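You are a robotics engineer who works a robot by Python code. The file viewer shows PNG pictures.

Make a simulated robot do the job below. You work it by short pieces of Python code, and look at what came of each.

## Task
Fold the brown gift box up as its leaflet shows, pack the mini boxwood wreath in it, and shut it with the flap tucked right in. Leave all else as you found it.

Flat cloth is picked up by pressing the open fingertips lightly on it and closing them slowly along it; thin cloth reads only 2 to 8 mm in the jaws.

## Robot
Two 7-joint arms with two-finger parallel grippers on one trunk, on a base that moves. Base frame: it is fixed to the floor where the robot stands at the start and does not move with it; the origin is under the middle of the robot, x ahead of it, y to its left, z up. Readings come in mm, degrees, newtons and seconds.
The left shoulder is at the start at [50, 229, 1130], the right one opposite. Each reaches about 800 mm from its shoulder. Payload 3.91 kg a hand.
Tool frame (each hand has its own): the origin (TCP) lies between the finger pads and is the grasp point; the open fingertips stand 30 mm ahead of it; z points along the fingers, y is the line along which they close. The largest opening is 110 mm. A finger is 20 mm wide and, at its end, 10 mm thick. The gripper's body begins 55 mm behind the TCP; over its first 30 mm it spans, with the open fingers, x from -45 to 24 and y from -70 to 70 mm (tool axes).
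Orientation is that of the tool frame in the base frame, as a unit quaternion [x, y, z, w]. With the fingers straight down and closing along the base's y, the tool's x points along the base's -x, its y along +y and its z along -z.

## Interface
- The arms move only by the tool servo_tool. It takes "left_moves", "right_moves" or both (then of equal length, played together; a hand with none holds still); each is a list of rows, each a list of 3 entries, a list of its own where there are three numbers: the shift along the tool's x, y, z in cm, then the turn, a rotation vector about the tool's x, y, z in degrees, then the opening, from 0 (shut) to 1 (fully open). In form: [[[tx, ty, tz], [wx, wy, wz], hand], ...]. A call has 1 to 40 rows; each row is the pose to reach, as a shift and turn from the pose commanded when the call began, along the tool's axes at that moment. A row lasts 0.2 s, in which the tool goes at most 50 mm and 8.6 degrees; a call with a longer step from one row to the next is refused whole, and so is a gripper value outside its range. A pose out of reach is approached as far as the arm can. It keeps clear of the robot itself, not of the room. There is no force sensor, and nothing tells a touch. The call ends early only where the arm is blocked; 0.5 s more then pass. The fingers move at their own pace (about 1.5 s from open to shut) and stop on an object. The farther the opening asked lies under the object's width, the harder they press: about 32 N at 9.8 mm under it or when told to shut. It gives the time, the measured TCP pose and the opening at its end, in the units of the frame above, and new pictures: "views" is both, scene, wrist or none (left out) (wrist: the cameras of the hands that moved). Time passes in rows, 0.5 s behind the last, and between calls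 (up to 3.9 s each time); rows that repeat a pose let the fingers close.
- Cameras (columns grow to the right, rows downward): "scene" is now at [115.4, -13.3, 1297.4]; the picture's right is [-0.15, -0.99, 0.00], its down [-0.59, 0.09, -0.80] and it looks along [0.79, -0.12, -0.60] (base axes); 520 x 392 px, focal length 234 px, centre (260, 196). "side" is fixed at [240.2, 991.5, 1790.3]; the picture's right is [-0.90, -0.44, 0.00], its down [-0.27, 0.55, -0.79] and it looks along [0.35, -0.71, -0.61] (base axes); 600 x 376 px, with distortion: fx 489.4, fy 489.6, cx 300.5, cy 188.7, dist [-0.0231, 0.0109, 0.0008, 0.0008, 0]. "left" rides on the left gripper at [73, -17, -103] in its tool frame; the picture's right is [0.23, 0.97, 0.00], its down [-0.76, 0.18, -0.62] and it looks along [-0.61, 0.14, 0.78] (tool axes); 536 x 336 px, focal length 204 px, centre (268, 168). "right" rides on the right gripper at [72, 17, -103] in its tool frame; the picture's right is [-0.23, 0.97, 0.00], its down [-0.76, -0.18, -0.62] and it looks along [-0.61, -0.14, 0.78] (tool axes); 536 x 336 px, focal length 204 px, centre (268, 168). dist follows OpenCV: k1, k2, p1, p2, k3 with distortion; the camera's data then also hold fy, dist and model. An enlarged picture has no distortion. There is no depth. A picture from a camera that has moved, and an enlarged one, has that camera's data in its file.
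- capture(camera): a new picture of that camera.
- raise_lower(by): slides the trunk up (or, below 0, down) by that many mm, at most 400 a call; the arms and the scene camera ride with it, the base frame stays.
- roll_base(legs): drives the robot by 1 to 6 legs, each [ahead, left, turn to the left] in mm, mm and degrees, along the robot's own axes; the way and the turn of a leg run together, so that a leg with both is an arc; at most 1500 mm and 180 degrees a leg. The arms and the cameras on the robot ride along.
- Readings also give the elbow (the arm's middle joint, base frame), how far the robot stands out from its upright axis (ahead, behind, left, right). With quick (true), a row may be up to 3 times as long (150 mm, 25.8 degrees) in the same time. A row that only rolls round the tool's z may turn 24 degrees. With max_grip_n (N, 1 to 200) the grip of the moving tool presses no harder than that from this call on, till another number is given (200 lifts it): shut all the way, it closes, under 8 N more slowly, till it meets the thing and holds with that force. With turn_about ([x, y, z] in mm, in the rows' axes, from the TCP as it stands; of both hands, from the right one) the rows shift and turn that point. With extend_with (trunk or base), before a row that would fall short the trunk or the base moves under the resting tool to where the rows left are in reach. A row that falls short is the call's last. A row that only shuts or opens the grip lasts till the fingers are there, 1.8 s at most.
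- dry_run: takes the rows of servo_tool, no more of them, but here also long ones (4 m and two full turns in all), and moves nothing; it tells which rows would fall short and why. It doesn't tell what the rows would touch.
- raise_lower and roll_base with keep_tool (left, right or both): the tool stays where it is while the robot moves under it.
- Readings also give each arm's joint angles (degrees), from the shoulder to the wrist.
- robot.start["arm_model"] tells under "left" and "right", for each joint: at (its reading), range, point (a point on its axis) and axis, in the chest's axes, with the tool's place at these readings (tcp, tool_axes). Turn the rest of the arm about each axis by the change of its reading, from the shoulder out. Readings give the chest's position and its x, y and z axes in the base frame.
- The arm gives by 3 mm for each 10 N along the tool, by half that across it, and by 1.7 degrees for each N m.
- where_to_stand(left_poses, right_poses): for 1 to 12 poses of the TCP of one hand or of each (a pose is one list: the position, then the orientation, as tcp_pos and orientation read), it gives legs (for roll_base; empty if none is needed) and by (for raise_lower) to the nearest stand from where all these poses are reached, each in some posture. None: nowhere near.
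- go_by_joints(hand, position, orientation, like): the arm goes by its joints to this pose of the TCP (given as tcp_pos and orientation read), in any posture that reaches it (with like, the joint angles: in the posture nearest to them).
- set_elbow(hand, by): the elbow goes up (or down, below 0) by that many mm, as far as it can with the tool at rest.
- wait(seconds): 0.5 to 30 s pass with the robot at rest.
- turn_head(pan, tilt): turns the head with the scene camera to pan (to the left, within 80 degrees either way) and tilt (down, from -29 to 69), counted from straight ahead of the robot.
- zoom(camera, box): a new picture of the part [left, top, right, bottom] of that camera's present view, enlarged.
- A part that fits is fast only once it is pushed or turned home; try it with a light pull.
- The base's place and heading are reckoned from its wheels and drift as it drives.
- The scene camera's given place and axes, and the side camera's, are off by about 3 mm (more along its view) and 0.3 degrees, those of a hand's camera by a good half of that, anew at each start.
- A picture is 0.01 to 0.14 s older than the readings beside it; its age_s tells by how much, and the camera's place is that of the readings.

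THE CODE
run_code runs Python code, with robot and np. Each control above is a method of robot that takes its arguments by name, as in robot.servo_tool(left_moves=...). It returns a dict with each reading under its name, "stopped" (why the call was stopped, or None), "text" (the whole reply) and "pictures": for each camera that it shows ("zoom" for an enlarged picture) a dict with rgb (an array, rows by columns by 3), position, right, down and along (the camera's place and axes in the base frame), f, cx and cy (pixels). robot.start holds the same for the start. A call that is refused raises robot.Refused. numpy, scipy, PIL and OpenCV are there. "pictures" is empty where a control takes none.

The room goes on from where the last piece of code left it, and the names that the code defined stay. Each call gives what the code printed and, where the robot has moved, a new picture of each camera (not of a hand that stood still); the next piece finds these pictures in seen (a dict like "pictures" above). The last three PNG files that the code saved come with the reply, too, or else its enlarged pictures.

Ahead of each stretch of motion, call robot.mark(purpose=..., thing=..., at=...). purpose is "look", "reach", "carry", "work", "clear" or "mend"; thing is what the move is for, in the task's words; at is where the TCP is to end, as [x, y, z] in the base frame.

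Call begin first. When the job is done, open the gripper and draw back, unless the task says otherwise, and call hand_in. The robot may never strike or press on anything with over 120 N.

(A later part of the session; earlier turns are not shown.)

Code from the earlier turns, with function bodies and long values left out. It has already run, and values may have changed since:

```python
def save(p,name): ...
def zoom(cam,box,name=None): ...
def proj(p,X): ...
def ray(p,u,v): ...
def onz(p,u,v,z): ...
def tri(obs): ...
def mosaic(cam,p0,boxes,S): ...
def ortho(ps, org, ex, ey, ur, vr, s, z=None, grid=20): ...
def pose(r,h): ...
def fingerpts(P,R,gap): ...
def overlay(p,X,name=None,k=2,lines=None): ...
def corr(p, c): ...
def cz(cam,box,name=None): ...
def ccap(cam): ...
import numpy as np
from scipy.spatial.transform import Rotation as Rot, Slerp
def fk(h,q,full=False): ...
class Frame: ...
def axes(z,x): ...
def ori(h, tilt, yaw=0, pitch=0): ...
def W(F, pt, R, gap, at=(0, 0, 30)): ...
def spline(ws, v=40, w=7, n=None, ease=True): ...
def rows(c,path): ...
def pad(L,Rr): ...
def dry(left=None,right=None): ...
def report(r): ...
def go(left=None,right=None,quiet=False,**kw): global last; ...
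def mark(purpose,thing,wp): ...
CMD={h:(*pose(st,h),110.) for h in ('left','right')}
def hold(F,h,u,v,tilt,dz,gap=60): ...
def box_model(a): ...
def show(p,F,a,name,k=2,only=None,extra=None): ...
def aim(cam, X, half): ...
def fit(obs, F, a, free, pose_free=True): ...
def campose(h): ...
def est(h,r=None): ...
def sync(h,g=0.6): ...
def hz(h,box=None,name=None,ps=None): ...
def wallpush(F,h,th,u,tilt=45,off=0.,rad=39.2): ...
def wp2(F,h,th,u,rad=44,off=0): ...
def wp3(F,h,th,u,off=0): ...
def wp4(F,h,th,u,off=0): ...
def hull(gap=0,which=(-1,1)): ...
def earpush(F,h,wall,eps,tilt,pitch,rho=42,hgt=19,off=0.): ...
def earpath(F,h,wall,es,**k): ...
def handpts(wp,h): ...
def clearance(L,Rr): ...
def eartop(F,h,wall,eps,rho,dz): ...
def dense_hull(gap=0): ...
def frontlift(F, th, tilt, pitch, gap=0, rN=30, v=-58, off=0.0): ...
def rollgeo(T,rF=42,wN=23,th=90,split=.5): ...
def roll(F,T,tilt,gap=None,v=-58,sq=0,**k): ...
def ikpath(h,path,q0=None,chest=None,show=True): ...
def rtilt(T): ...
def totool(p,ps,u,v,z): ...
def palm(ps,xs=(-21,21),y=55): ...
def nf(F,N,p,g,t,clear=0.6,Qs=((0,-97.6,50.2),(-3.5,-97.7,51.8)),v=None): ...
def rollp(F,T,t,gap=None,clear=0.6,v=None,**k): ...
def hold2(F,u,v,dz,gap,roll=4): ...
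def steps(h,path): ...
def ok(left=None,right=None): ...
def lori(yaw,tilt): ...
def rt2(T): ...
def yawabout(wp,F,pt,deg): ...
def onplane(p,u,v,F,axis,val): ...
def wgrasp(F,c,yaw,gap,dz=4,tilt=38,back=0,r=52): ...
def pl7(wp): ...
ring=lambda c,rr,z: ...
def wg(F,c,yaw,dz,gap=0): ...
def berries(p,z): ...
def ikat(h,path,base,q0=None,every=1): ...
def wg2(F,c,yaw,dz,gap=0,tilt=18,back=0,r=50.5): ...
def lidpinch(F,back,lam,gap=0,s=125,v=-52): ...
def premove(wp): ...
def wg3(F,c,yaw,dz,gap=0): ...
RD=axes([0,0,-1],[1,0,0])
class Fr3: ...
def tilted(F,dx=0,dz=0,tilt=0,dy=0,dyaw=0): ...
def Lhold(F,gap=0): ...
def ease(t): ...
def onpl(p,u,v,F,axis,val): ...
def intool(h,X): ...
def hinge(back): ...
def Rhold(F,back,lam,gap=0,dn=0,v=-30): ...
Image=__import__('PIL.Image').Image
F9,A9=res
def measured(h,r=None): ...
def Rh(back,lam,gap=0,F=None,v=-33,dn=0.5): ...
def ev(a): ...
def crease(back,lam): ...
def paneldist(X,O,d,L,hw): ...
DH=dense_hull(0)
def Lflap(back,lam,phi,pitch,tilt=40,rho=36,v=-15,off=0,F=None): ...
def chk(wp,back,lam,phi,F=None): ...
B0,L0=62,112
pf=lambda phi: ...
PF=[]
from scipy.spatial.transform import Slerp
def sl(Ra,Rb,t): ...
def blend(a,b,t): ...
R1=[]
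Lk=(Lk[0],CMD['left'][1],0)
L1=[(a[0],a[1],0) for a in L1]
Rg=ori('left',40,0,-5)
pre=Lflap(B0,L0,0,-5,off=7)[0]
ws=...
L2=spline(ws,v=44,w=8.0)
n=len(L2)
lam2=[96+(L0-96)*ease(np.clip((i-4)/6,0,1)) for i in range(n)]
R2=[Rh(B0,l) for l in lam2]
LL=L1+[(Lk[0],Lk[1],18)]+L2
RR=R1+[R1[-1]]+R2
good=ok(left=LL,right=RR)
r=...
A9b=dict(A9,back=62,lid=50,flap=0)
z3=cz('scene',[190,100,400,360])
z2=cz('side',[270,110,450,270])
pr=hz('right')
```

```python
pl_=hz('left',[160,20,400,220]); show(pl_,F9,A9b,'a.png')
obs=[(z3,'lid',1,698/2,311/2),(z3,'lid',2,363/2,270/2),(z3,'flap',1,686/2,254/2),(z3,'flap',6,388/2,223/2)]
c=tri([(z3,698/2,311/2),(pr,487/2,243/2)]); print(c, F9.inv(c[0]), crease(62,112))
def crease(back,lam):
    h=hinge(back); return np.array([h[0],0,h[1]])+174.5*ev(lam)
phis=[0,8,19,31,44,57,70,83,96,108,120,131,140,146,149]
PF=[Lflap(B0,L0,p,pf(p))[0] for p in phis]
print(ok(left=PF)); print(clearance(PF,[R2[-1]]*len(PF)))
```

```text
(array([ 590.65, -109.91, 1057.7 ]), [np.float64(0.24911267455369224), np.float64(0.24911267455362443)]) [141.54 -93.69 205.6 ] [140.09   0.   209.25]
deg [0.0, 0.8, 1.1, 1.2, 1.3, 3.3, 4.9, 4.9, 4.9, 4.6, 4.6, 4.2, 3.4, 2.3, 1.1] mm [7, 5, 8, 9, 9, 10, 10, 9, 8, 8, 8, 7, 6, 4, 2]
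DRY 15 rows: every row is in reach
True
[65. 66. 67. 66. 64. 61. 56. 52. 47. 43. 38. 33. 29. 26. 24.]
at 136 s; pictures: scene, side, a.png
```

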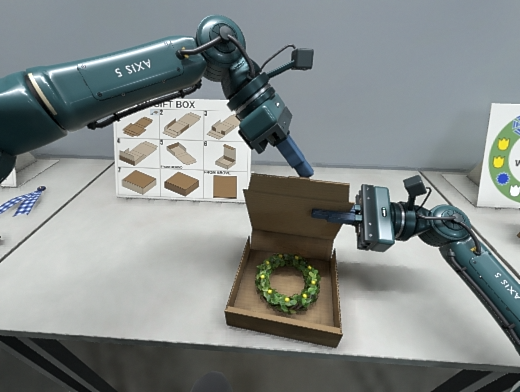

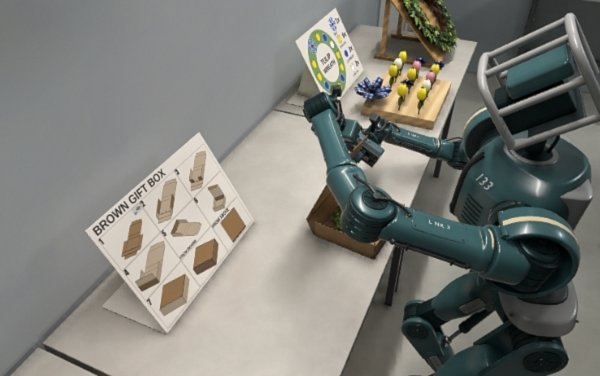

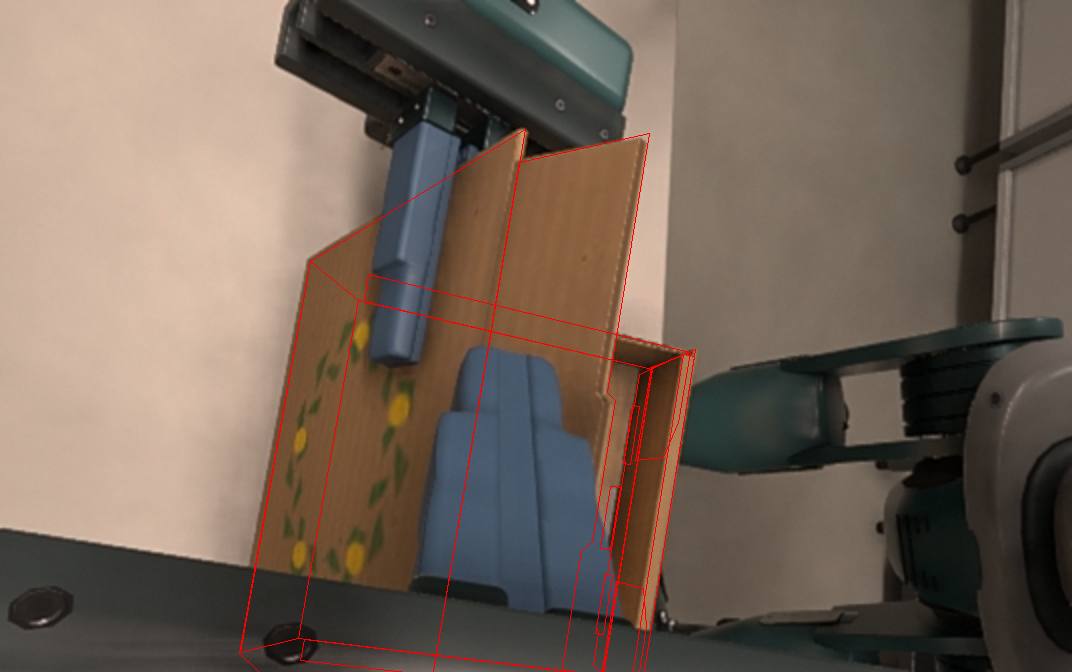

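```python
def crease(back,lam):
    h=hinge(back); return np.array([h[0],0,h[1]])+173.5*ev(lam)
phis=[0,8,19,31,44,57,70,83,96,108,120,130]
PF=[Lflap(B0,L0,p,pf(p))[0] for p in phis]
mark('work','flap of the gift box',PF[-1])
r=go(left=PF)
A9c=dict(A9,back=62,lid=50,flap=130)
z3=cz('scene',[190,100,400,360]); show(z3,F9,A9c,'c.png',k=2)
pl_=hz('left',[160,20,400,220]); show(pl_,F9,A9c,'b.png')
pr=hz('right'); show(pr,F9,A9c,'a.png')
```

```text
left tcp [ 560.5  -10.3 1054.7] err [-0.68  1.14  4.54] rot err [-0.26 -0.23 -0.17] gap 0.2 q [106.6, 21.5, -98.0, 111.5, -88.8, 34.8, -25.8] elbow [395.5, 397.4, 1212.4]
right tcp [ 610.9  -78.3 1016.1] err [ 1.84  2.48 -1.48] rot err [-0.01 -0.21  0.13] gap 2.4 q [4.8, 44.7, 0.8, 115.6, -57.6, 55.3, -84.0] elbow [352.5, -410.2, 911.5]
t 138.7 stopped None chest [154.4, 2.6, 1128.8]
at 139 s; pictures: scene, left, side, c.png, b.png, a.png
```

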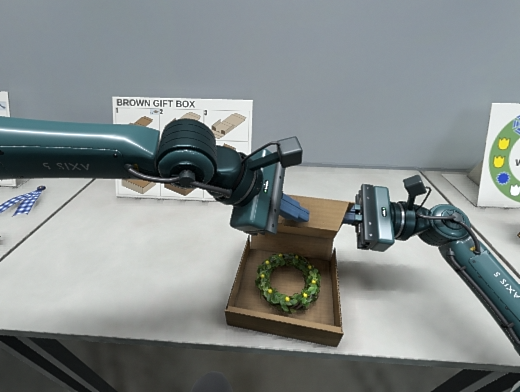

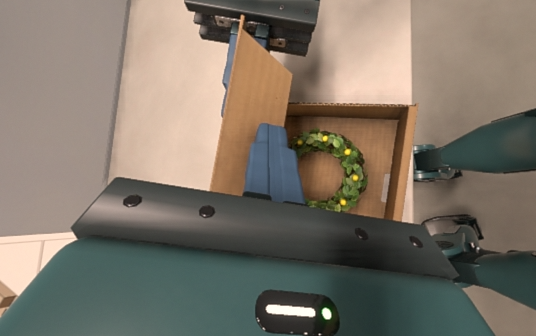

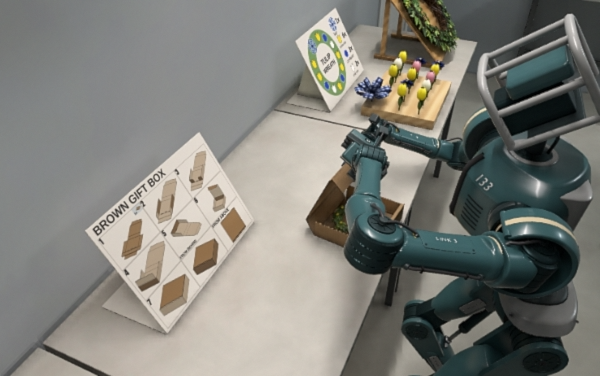

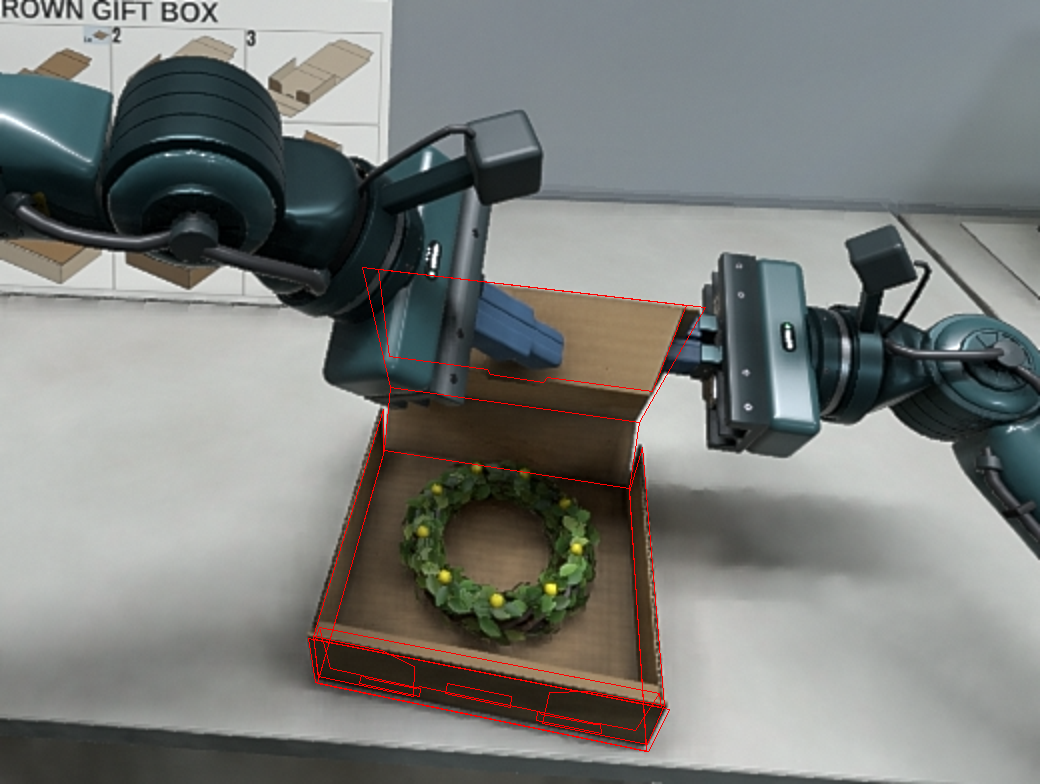

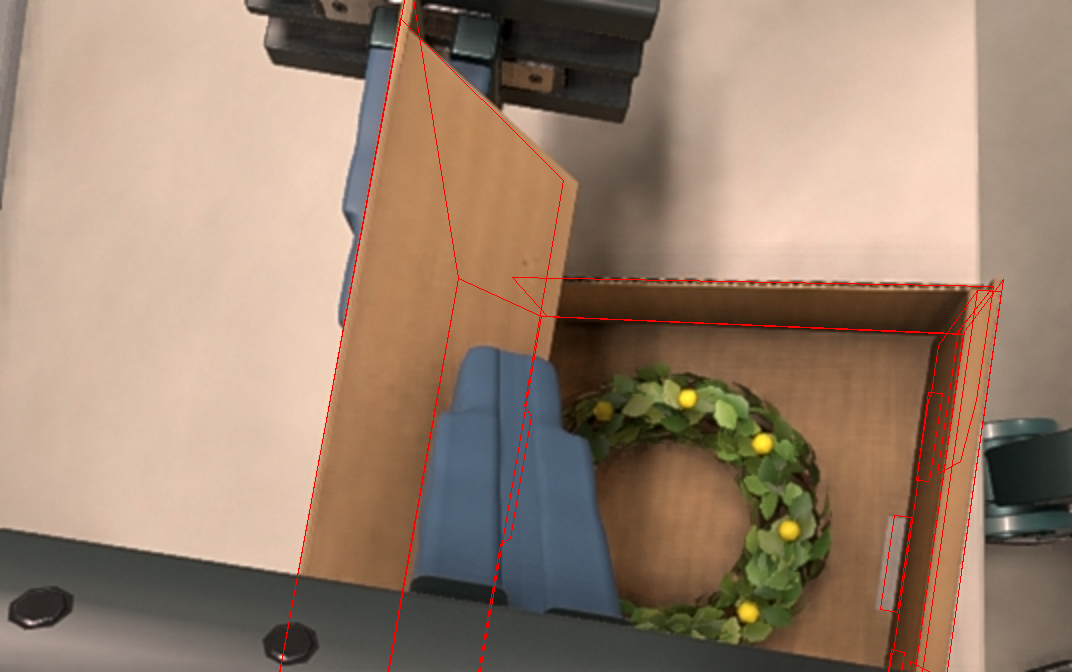

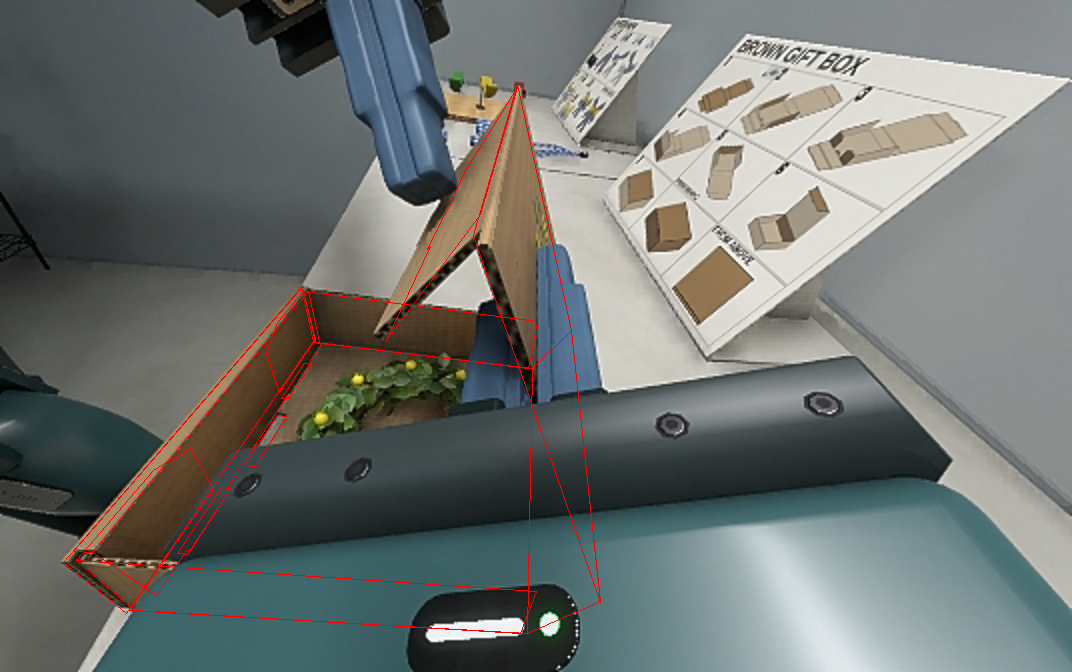

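```python
PF=[Lflap(B0,L0,p,pf(p))[0] for p in [136,142]]
mark('work','flap of the gift box',PF[-1])
r=go(left=PF)
A9c=dict(A9,back=62,lid=50,flap=142)
pr=hz('right',[130,20,350,220]); show(pr,F9,A9c,'a.png')
```

```text
left tcp [ 565.2  -11.2 1047.1] err [-0.42  0.64  2.92] rot err [-0.26 -0.24 -0.2 ] gap 0.2 q [106.4, 21.6, -99.9, 113.2, -98.1, 31.8, -20.9] elbow [394.1, 397.6, 1209.9]
right tcp [ 611.   -78.4 1016.2] err [ 1.94  2.38 -1.38] rot err [-0.06 -0.28  0.06] gap 2.4 q [4.7, 44.8, 0.8, 115.7, -57.7, 55.0, -83.8] elbow [349.3, -409.0, 912.5]
t 139.5 stopped None chest [154.4, 2.5, 1128.8]
at 139 s; pictures: scene, left, side, a.png
```

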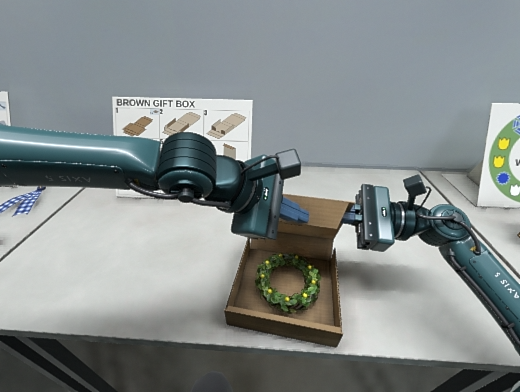

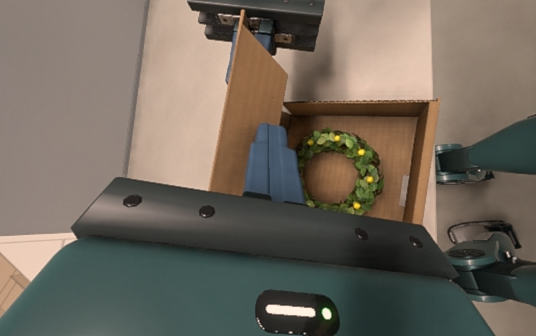

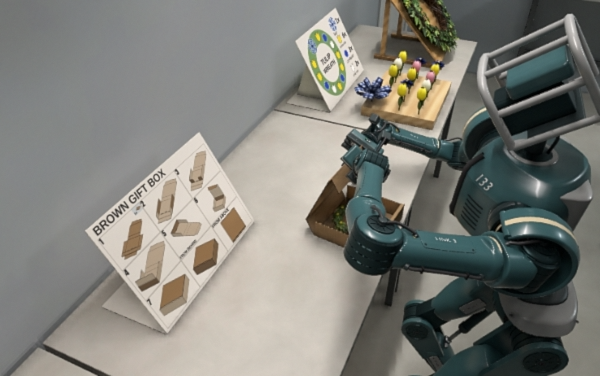

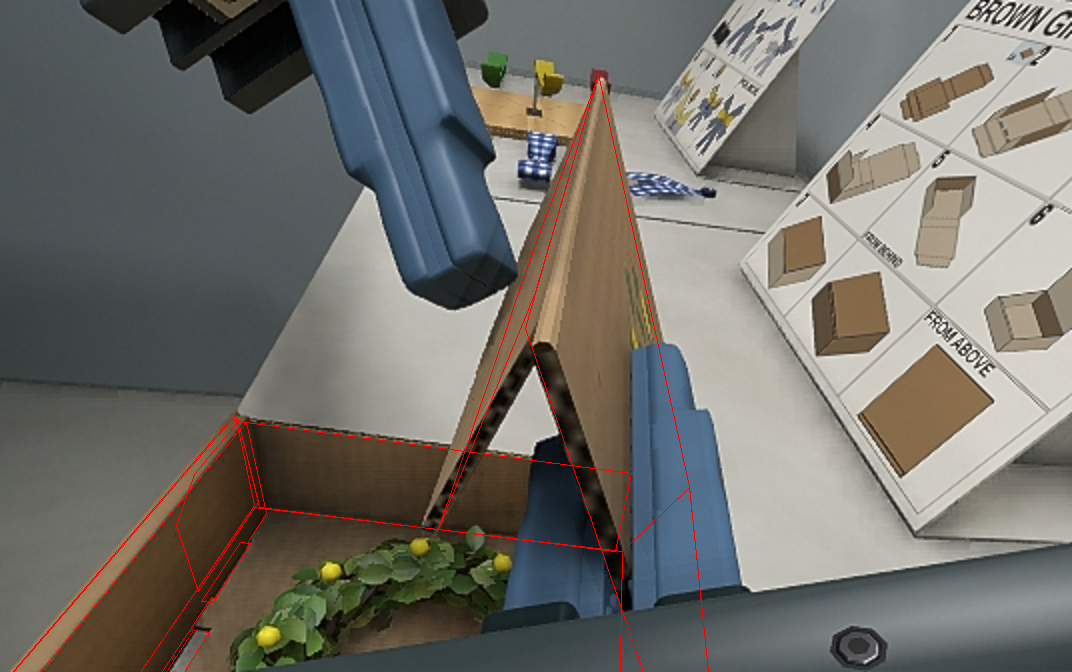

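```python
PA=[Lflap(B0,L0,p,pf(p))[0] for p in [148,153]]
PB=[Lflap(B0,L0,p,pt,off=o)[0] for p,pt,o in [(143,35,0),(122,30,1),(100,25,2),(80,21,5),(66,18,12)]]
Lw=W(F9,[44,-5,168],ori('left',38,0,12),0)
n=8
lams=[112+(155-112)*e for e in ease(np.linspace(0,1,n+1))[1:]]
RC=[Rh(62,l) for l in lams]
t0=F9.inv(PB[-1][0]+PB[-1][1].apply([0,0,30])); print(t0)
LC=spline([PB[-1],W(F9,[76,-12,214],ori('left',39,0,15),0),Lw],n=n)
for a,l in zip(LC,lams): print(F9.inv(a[0]+a[1].apply([0,0,30])).round(0),round(l),chk(a,62,l,80),chk(a,62,l,62))
for a,p in zip(PA,[148,153]): print(chk(a,62,112,p))
LL=PA+PB+LC; RR=[R2[-1]]*(len(PA)+len(PB))+RC
print(clearance(LL,RR)); print(ok(left=LL,right=RR))
print([round(handpts(a,'right')[:,2].min()) for a in RC])
```

```text
[106.83 -17.57 229.1 ]
[100. -16. 227.] 114 flap tip 22.4 body 35.2 lid 30.1 flap tip 10.1 body 20.9 lid 30.1
[ 88. -14. 222.] 118 flap tip 25.6 body 38.6 lid 30.2 flap tip 14.3 body 26.0 lid 30.2
[ 77. -12. 215.] 125 flap tip 28.8 body 41.2 lid 27.6 flap tip 22.9 body 35.5 lid 27.6
[ 68. -10. 207.] 134 flap tip 31.9 body 45.0 lid 29.6 flap tip 31.8 body 45.0 lid 29.6
[ 60.  -9. 198.] 142 flap tip 38.4 body 51.8 lid 36.6 flap tip 38.4 body 51.8 lid 36.6
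[ 53.  -7. 187.] 149 flap tip 43.7 body 57.2 lid 42.0 flap tip 43.7 body 57.2 lid 42.0
[ 47.  -6. 175.] 153 flap tip 43.7 body 57.2 lid 42.2 flap tip 43.7 body 57.2 lid 42.2
[ 44.  -5. 168.] 155 flap tip 41.7 body 55.3 lid 40.2 flap tip 41.7 body 55.3 lid 40.2
flap tip 0.0 body 6.9 lid 16.7
flap tip -0.0 body 5.8 lid 14.7
[24. 21. 27. 37. 46. 56. 67. 68. 70. 72. 72. 73. 75. 73. 72.]
deg [2.3, 0.8, 3.0, 5.0, 5.0, 4.0, 3.0, 0.7, 1.3, 1.1, 0.9, 0.8, 0.7, 0.6, 0.2] mm [4, 3, 6, 14, 15, 17, 18, 7, 13, 12, 12, 12, 13, 14, 7]
deg [0.0, 0.0, 0.0, 0.0, 0.0, 0.0, 0.0, 1.6, 4.7, 7.0, 8.2, 8.2, 7.0, 4.7, 1.6] mm [0, 0, 0, 0, 0, 0, 0, 4, 10, 16, 19, 19, 16, 10, 4]
DRY 15 rows: every row is in reach
True
[963, 958, 947, 931, 914, 900, 890, 887]
at 139 s; pictures: scene, side
```

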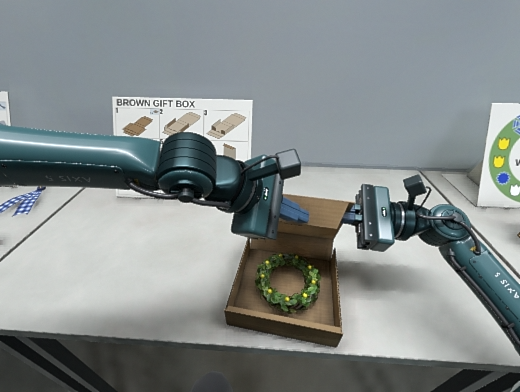

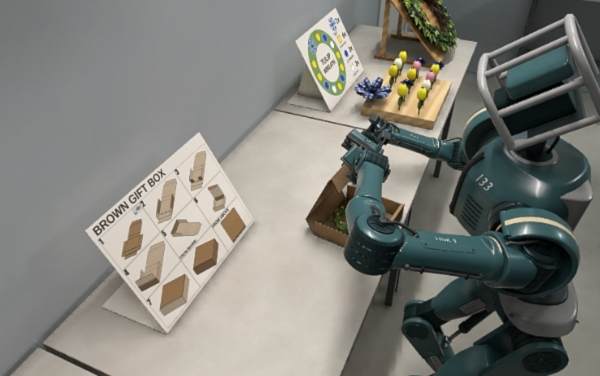

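```python
mark('work','flap of the gift box',PB[-1])
r=go(left=PA+PB)
A9c=dict(A9,back=62,lid=50,flap=80)
pr=hz('right'); show(pr,F9,A9c,'a.png')
z3=cz('scene',[190,100,400,360]); show(z3,F9,A9c,'c.png',k=2)
```

```text
left tcp [ 558.1   -9.4 1104. ] err [0.44 1.71 0.95] rot err [-0.19  0.09 -0.04] gap 0.2 q [109.0, 19.3, -90.8, 102.3, -65.4, 48.4, -35.2] elbow [398.3, 389.0, 1226.2]
right tcp [ 610.1  -78.1 1017.6] err [1.04 2.68 0.02] rot err [-0.03 -0.1  -0.35] gap 2.3 q [4.5, 44.9, 0.9, 115.9, -57.8, 54.8, -83.6] elbow [349.5, -411.7, 914.4]
t 141.4 stopped None chest [154.4, 2.7, 1130.6]
at 141 s; pictures: scene, left, side, a.png, c.png
```

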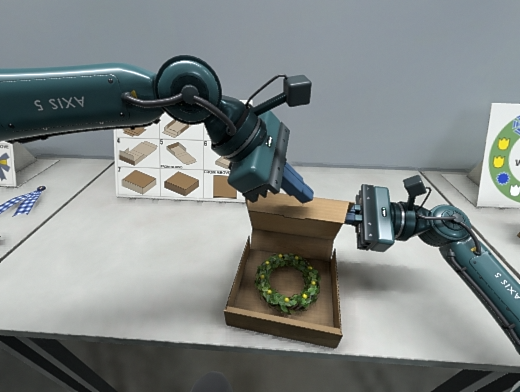

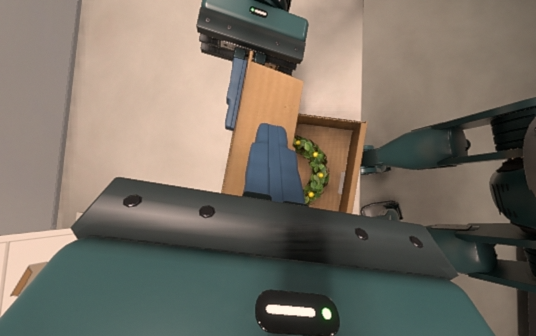

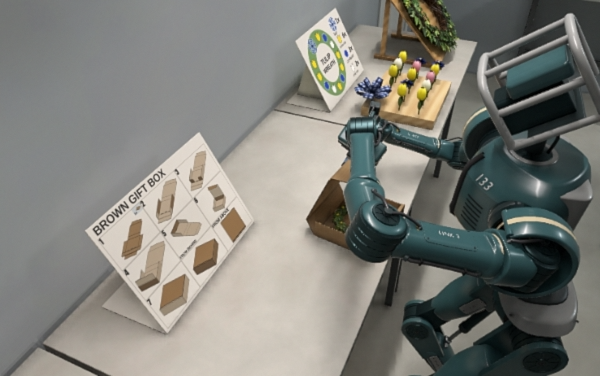

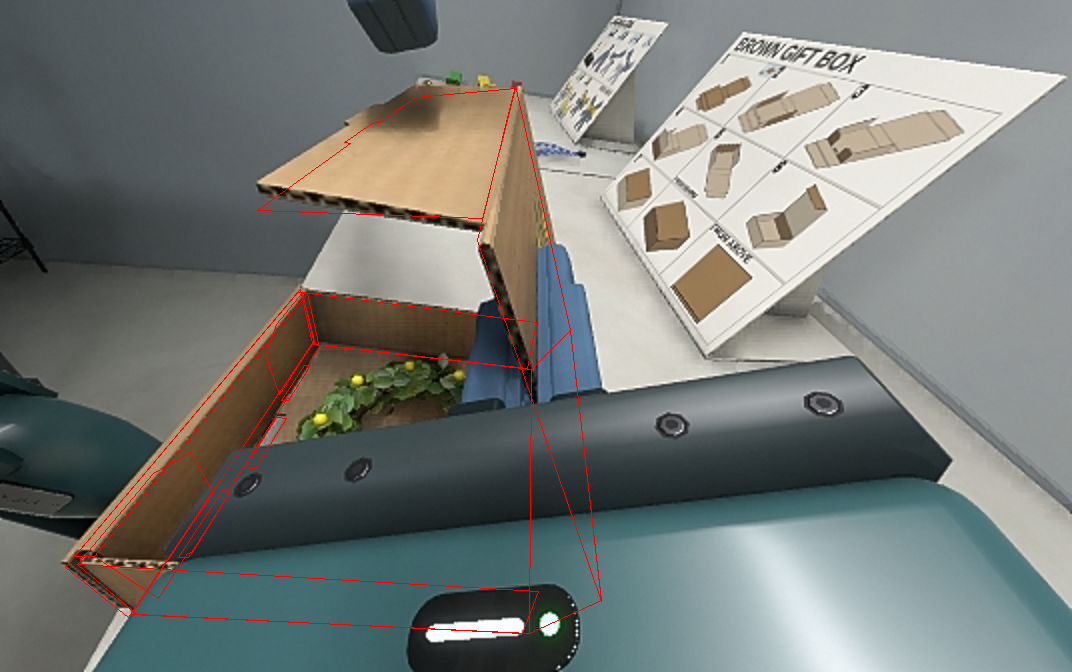

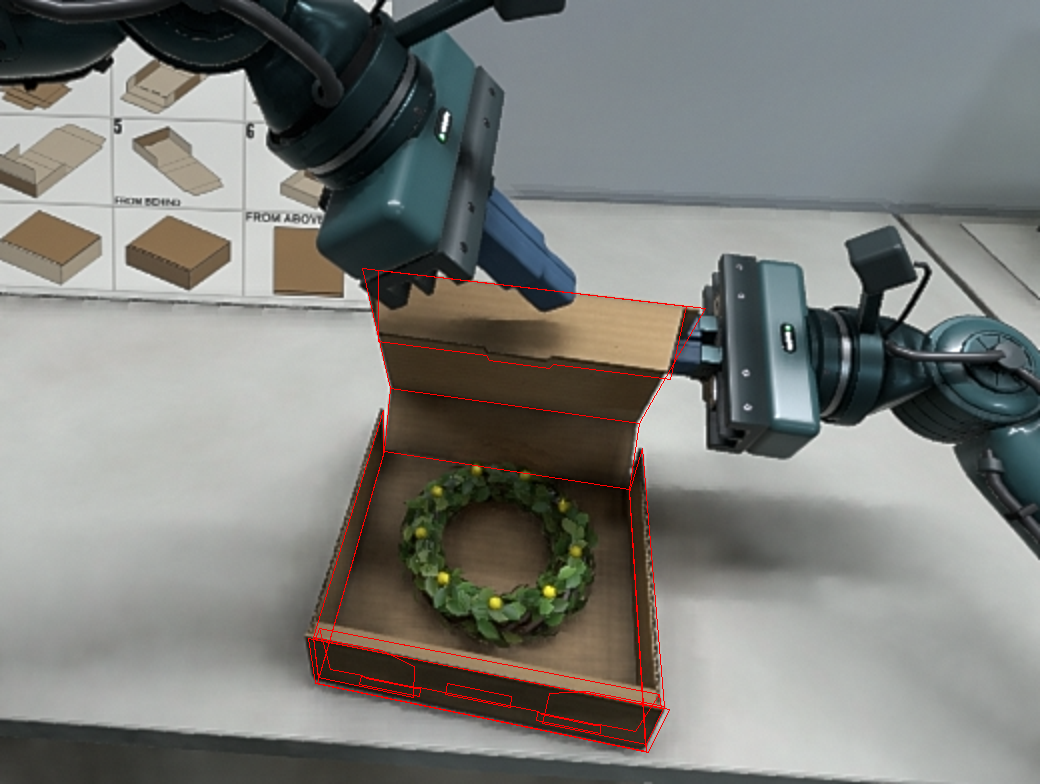

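```python
zr=hz('right',[110,20,330,160]); show(zr,F9,A9c,'a.png')
obs=[(pr,'flap',1,259/2,188/2),(z3,'flap',1,671/2,371/2),(z3,'flap',6,378/2,335/2),(z3,'lid',1,698/2,311/2),(z3,'lid',2,363/2,270/2),(pr,'lid',1,486/2,246/2),
     (z3,'front',2,306/2,635/2),(z3,'front',1,663/2,712/2),(z3,'front',3,313/2,679/2),(z3,'front',0,643/2,747/2),(z3,'wallR',2,638/2,452/2),(z3,'wallL',2,381/2,411/2),(pr,'front',2,303/2,290/2),(pr,'front',1,65/2,567/2),(z3,'back',1,636/2,421/2),(z3,'back',2,390/2,389/2)]
Fa,Aa=fit(obs,F9,A9c,['back','lid','flap'])
def tipuw(back,lam,phi,L=54): return (crease(back,lam)+L*ev(lam+phi))[[0,2]]
for b in (62,58,56):
    print(b,[tipuw(b,l,74).round(1).tolist() for l in (155,158,161,163,165)])
```

```text
fit O [458.69  -1.85 852.1 ] deg -5.39 {'back': np.float64(58.0), 'lid': np.float64(54.6), 'flap': np.float64(71.4)} res mm [0.03 1.22 1.68 1.54 1.07 0.85 1.07 1.87 1.63 2.74 3.29 1.18 1.56 2.6
 0.81 2.19]
62 [[13.4, 78.6], [11.9, 68.5], [11.0, 58.3], [10.7, 51.5], [10.6, 44.7]]
58 [[16.6, 76.8], [15.1, 66.6], [14.2, 56.5], [13.9, 49.6], [13.8, 42.8]]
56 [[18.1, 75.8], [16.7, 65.6], [15.8, 55.4], [15.5, 48.6], [15.4, 41.8]]
at 141 s; pictures: a.png
```

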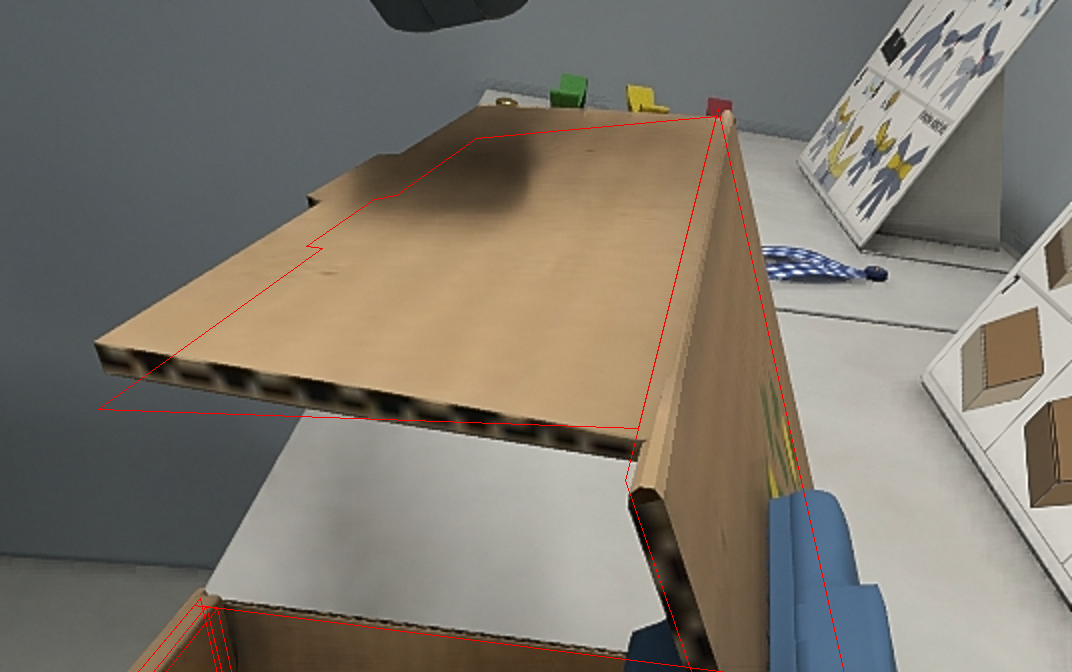

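```python
n=8
es=ease(np.linspace(0,1,n+1))[1:]
lams=[112+(156-112)*e for e in es]; bs=[62+(57-62)*e for e in es]
RC=[Rh(b,l) for b,l in zip(bs,lams)]
Lw=W(F9,[48,0,160],ori('left',38,0,12),0)
LC=spline([CMD['left'],W(F9,[76,-12,212],ori('left',39,0,15),0),Lw],n=n)
for a,b,l in zip(LC,bs,lams): print(F9.inv(a[0]+a[1].apply([0,0,30])).round(0),round(l),chk(a,b,l,72))
print(tipuw(57,156,72),clearance(LC,RC))
if ok(left=LC,right=RC):
    mark('work','lid of the gift box',RC[-1])
    r=go(left=LC,right=RC)
    A9c=dict(A9,back=57,lid=99,flap=72)
    pr=hz('right'); show(pr,F9,A9c,'a.png')
    z3=cz('scene',[190,180,400,360]); show(z3,F9,A9c,'c.png',k=2)
    z2=cz('side',[290,160,410,270]); show(z2,F9,A9c,'b.png',k=2)
```

```text
[100. -17. 227.] 114 flap tip 16.9 body 29.0 lid 30.3
[ 87. -14. 220.] 118 flap tip 20.6 body 33.3 lid 30.6
[ 77. -12. 213.] 126 flap tip 26.6 body 39.7 lid 27.6
[ 68. -10. 204.] 134 flap tip 30.9 body 43.9 lid 28.6
[ 61.  -7. 193.] 142 flap tip 37.2 body 50.5 lid 35.2
[ 54.  -4. 181.] 150 flap tip 42.1 body 55.6 lid 40.4
[ 50.  -2. 167.] 154 flap tip 41.2 body 54.7 lid 39.7
[ 48.  -0. 160.] 156 flap tip 38.6 body 52.2 lid 37.2
[15.4  74.14] [68. 70. 71. 72. 73. 74. 73. 71.]
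deg [0.7, 1.3, 1.1, 0.9, 0.8, 0.7, 0.6, 0.2] mm [7, 14, 13, 12, 13, 14, 15, 8]
deg [1.7, 4.8, 7.1, 8.4, 8.4, 7.1, 4.8, 1.7] mm [4, 10, 16, 19, 19, 16, 11, 4]
DRY 8 rows: every row is in reach
left tcp [ 502.9   12.1 1036.5] err [0.13 1.39 1.28] rot err [-0.16 -0.48  0.11] gap 0.2 q [106.7, 25.0, -97.0, 116.3, -71.9, 43.9, -26.4] elbow [383.9, 415.0, 1213.9]
right tcp [545.3 -73.3 947.6] err [ 1.23  1.56 -0.21] rot err [-0.04 -0.38 -0.34] gap 2.3 q [-13.1, 31.1, 8.0, 122.5, -66.8, 60.9, -135.0] elbow [259.1, -377.1, 870.3]
t 143.5 stopped None chest [154.4, 2.7, 1130.5]
at 143 s; pictures: scene, right, left, side, a.png, c.png, b.png
```

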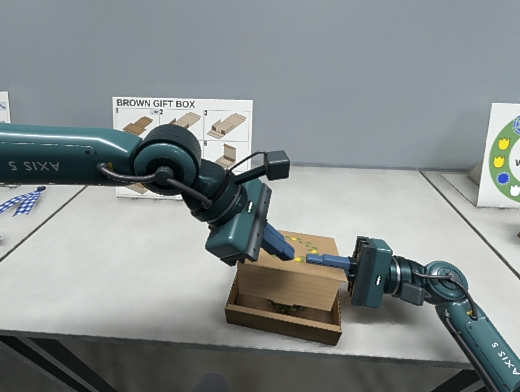

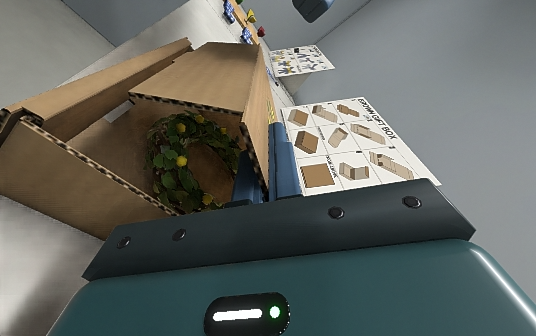

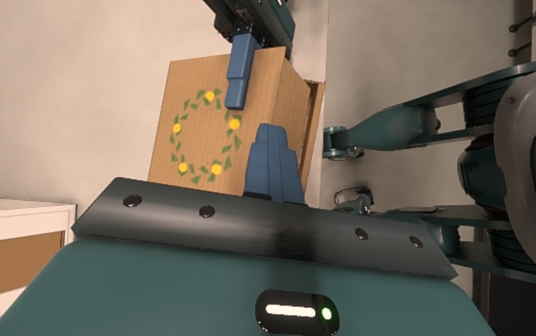

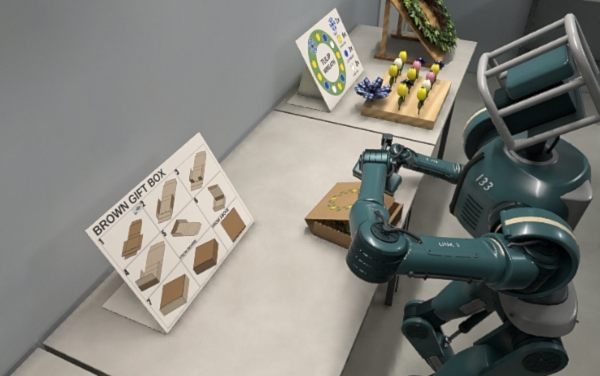

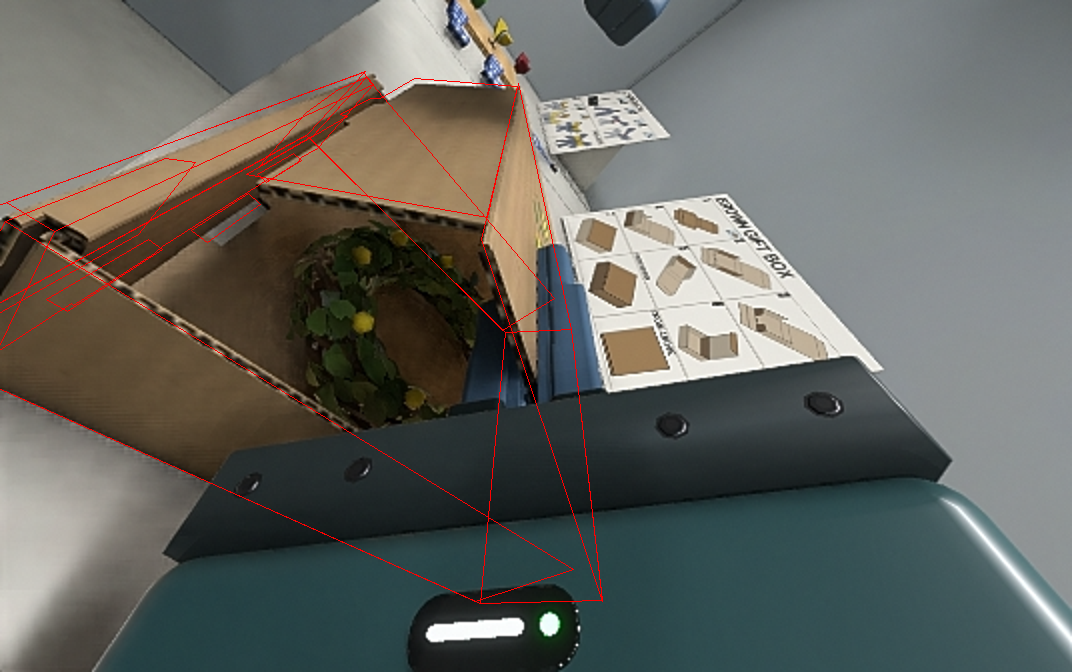

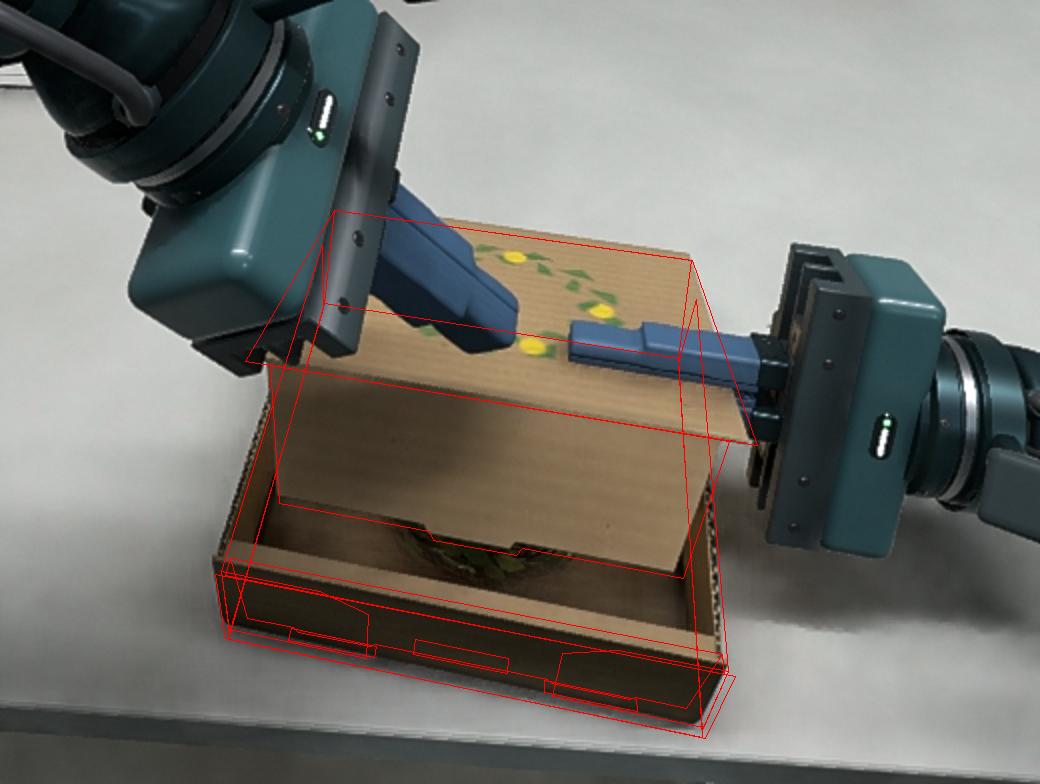

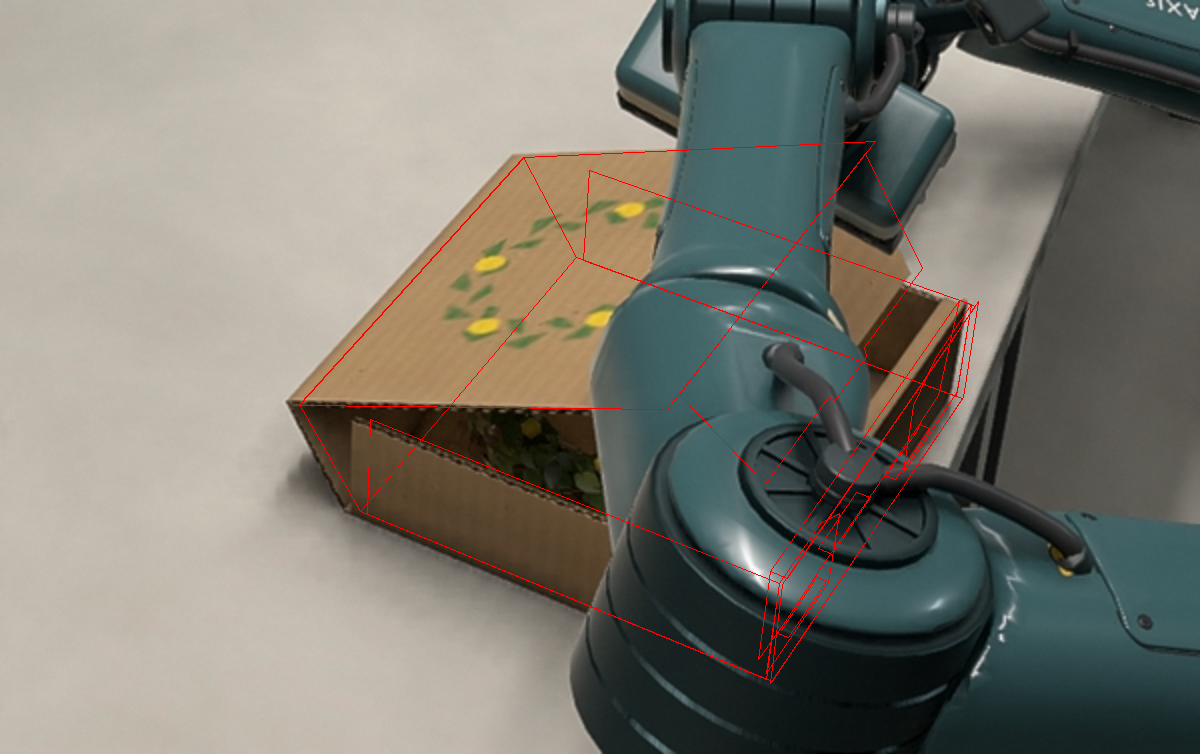

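```python
obs=[(z3,'front',2,213/2,561/2),(z3,'front',1,727/2,664/2),(z3,'front',3,224/2,626/2),(z3,'front',0,697/2,722/2),(z3,'back',1,689/2,256/2),(z3,'lid',1,750/2,441/2),
     (z3,'flap',1,679/2,571/2),(z3,'flap',6,277/2,496/2),(z2,'back',2,291/2,403/2),(z2,'back',1,517/2,157/2),(z2,'base',2,346/2,510/2),(z2,'wallL',2,353/2,421/2),(z2,'front',1,968/2,304/2),
     (pr,'flap',1,260/2,190/2),(pr,'lid',1,488/2,250/2),(pr,'front',2,374/2,77/2),(pr,'front',1,9/2,223/2)]
Fa,Aa=fit(obs,F9,A9c,['back','lid','flap'])
zr=hz('right',[0,20,280,180]); show(zr,Fa,Aa,'a.png')
Image.fromarray(zr['rgb']).resize((1072,672),Image.BICUBIC).save('b.png')
zl=hz('left',[220,30,380,230]); show(zl,Fa,Aa,'c.png')
M=box_model(Aa); print(np.round(M['flap'],1))
```

```text
fit O [462.62  -1.84 852.1 ] deg -5.42 {'back': np.float64(58.2), 'lid': np.float64(98.4), 'flap': np.float64(73.0)} res mm [0.21 0.4  0.32 1.8  0.54 0.12 1.08 0.19 0.37 0.4  1.02 2.54 1.15 0.39
 0.72 1.09 2.63]
[[ 49.7 -87.  113.3]
 [ 16.6 -76.   74.5]
 [ 16.6 -17.5  74.5]
 [ 14.7 -15.5  72.2]
 [ 14.7  15.5  72.2]
 [ 16.6  17.5  74.5]
 [ 16.6  76.   74.5]
 [ 49.7  87.  113.3]
 [ 49.7 -87.  113.3]]
at 143 s; pictures: a.png, b.png, c.png
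```

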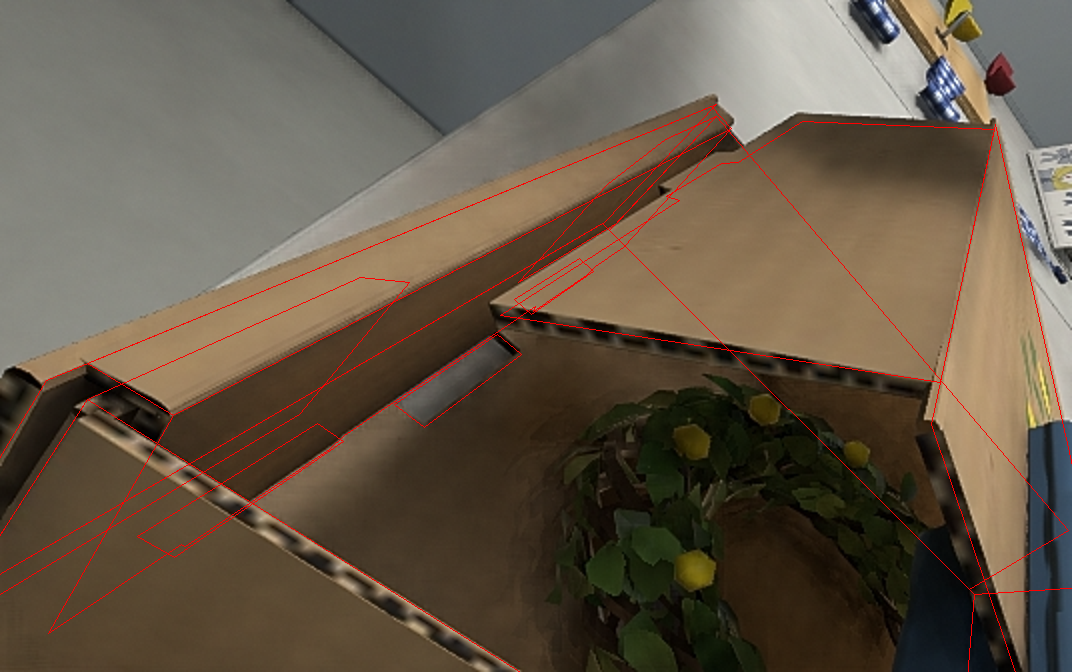

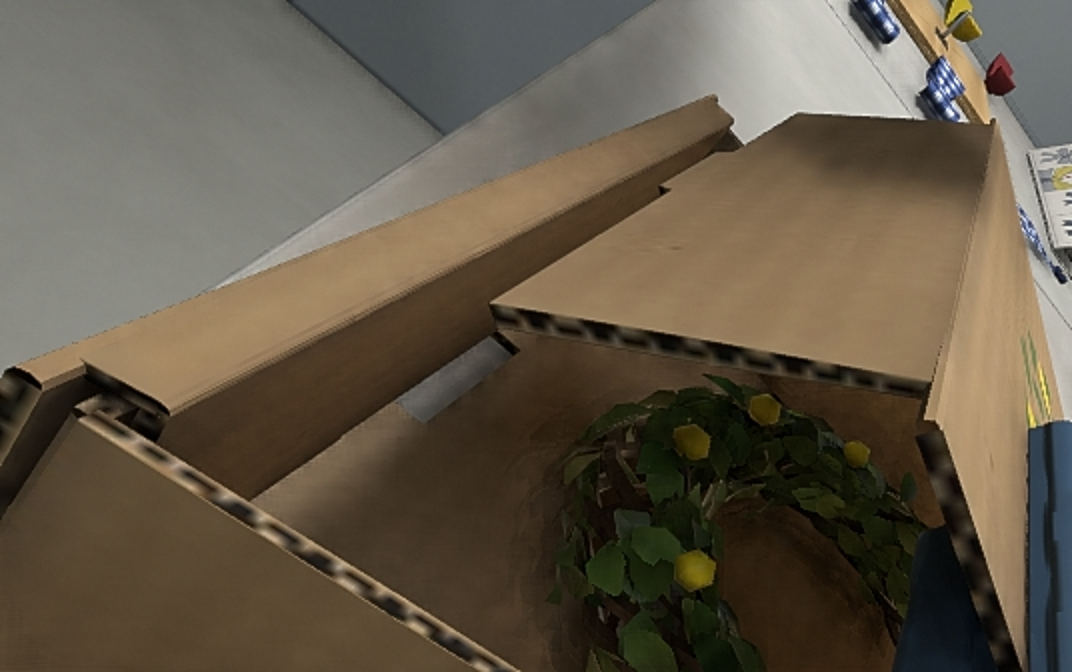

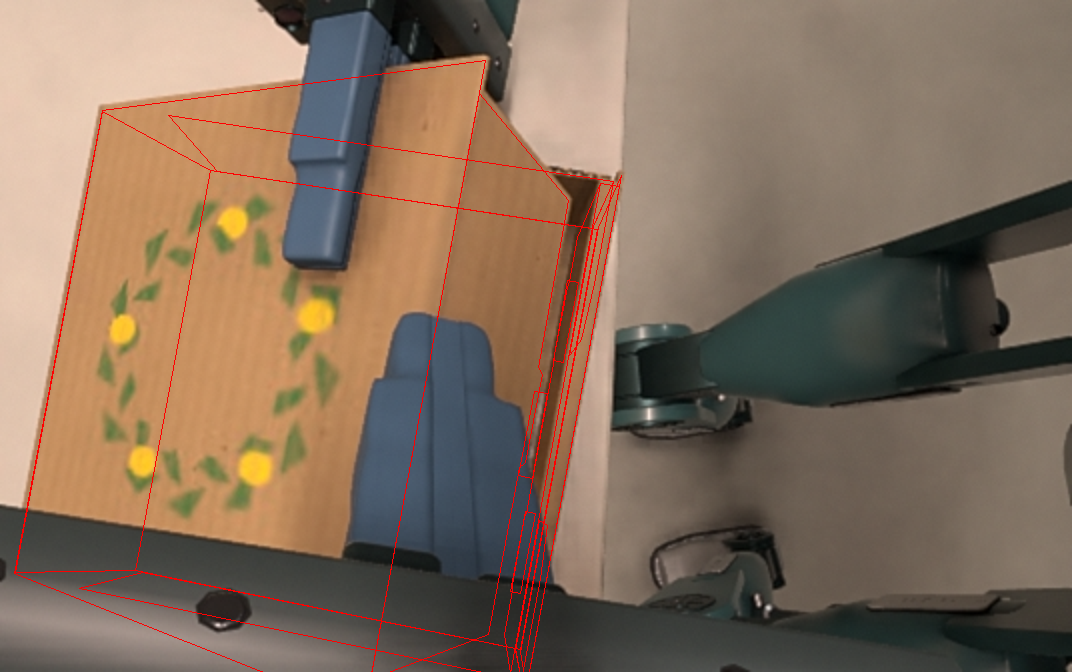

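```python
def lidT(F,back,lam):
    h=hinge(back); return F.p(h[0],0,h[1]), F.R*Rot.from_euler('y',-lam,degrees=True)
ref=(CMD['right'][0].copy(),CMD['right'][1]); b_ref,l_ref=Aa['back'],Aa['back']+Aa['lid']
def Rrel(back,lam,gap=0,dip=0):
    O0,Q0=lidT(Fa,b_ref,l_ref); O1,Q1=lidT(Fa,back,lam); D=Q1*Q0.inv()
    P=O1+D.apply(ref[0]-O0); R=D*ref[1]
    if dip: R=Rot.from_rotvec(Fa.R.apply([0,1,0])*dip/129.)*R
    return (P,R,gap)
def Lpress(back,lam,off,s=156,v=5,tilt=36,pitch=8,F=None):
    F=F or Fa; R=ori('left',tilt,0,pitch); h=hinge(back); H=np.array([h[0],0,h[1]]); d=ev(lam); m=ev(lam-90)
    Q=R.apply(DH[DH[:,2]>=20]-[0,0,26]); i=np.argmin(Q@m)
    c=H+s*d+(1.3+off-Q[i]@m)*m; c[1]=v
    return W(F,c,R,0,at=(0,0,26))
seq=[(58.2,158),(58.2,160.3),(58.4,162.7),(59.5,164.6),(62,166)]
RD1=[Rrel(b,l) for b,l in seq]
LD1=spline([CMD['left'],Lpress(62,166,22)],n=5)
for (b,l),a in zip(seq,RD1): print(tipuw(b,l,73).round(1),round(handpts(a,'right')[:,2].min()),Fa.inv(a[0]+a[1].apply([0,0,30])).round(1))
print(Fa.inv(LD1[-1][0]+LD1[-1][1].apply([0,0,30])),clearance(LD1,RD1))
if ok(left=LD1,right=RD1):
    mark('work','flap of the gift box',RD1[-1])
    r=go(left=LD1,right=RD1)
    Ab=dict(Aa,back=62,lid=104)
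    pr=hz('right'); show(pr,Fa,Ab,'a.png')
    z3=cz('scene',[190,200,400,360]); show(z3,Fa,Ab,'c.png',k=2)
    z2=cz('side',[290,160,410,270]); show(z2,Fa,Ab,'b.png',k=2)
```

```text
[14.2 67.3] 879 [ 86.7 -35.   92.7]
[13.5 59.5] 875 [ 84.8 -35.   87.8]
[12.8 51.4] 870 [ 82.9 -35.   82.6]
[11.8 45.4] 866 [ 80.9 -35.   78.9]
[ 9.9 41.7] 865 [ 78. -35.  77.]
[ 63.31   2.65 113.5 ] [68. 62. 55. 49. 46.]
deg [0.6, 1.1, 1.1, 1.1, 0.6] mm [6, 13, 13, 13, 6]
deg [1.4, 2.3, 2.4, 1.9, 1.4] mm [3, 5, 5, 4, 3]
DRY 5 rows: every row is in reach
left tcp [523.7  14.2 990.6] err [-0.5   1.51  0.96] rot err [-0.29 -0.24  0.22] gap 0.2 q [102.4, 21.8, -100.8, 109.8, -70.5, 44.7, -31.3] elbow [402.9, 403.2, 1186.9]
right tcp [535.1 -73.3 928.8] err [ 0.82  0.63 -0.28] rot err [ 0.08  0.05 -0.19] gap 2.3 q [-15.6, 28.2, 8.5, 121.8, -67.8, 63.1, -147.3] elbow [245.9, -365.9, 861.2]
t 145.0 stopped None chest [153.0, 3.0, 1128.9]
at 145 s; pictures: scene, right, left, side, a.png, c.png, b.png
```

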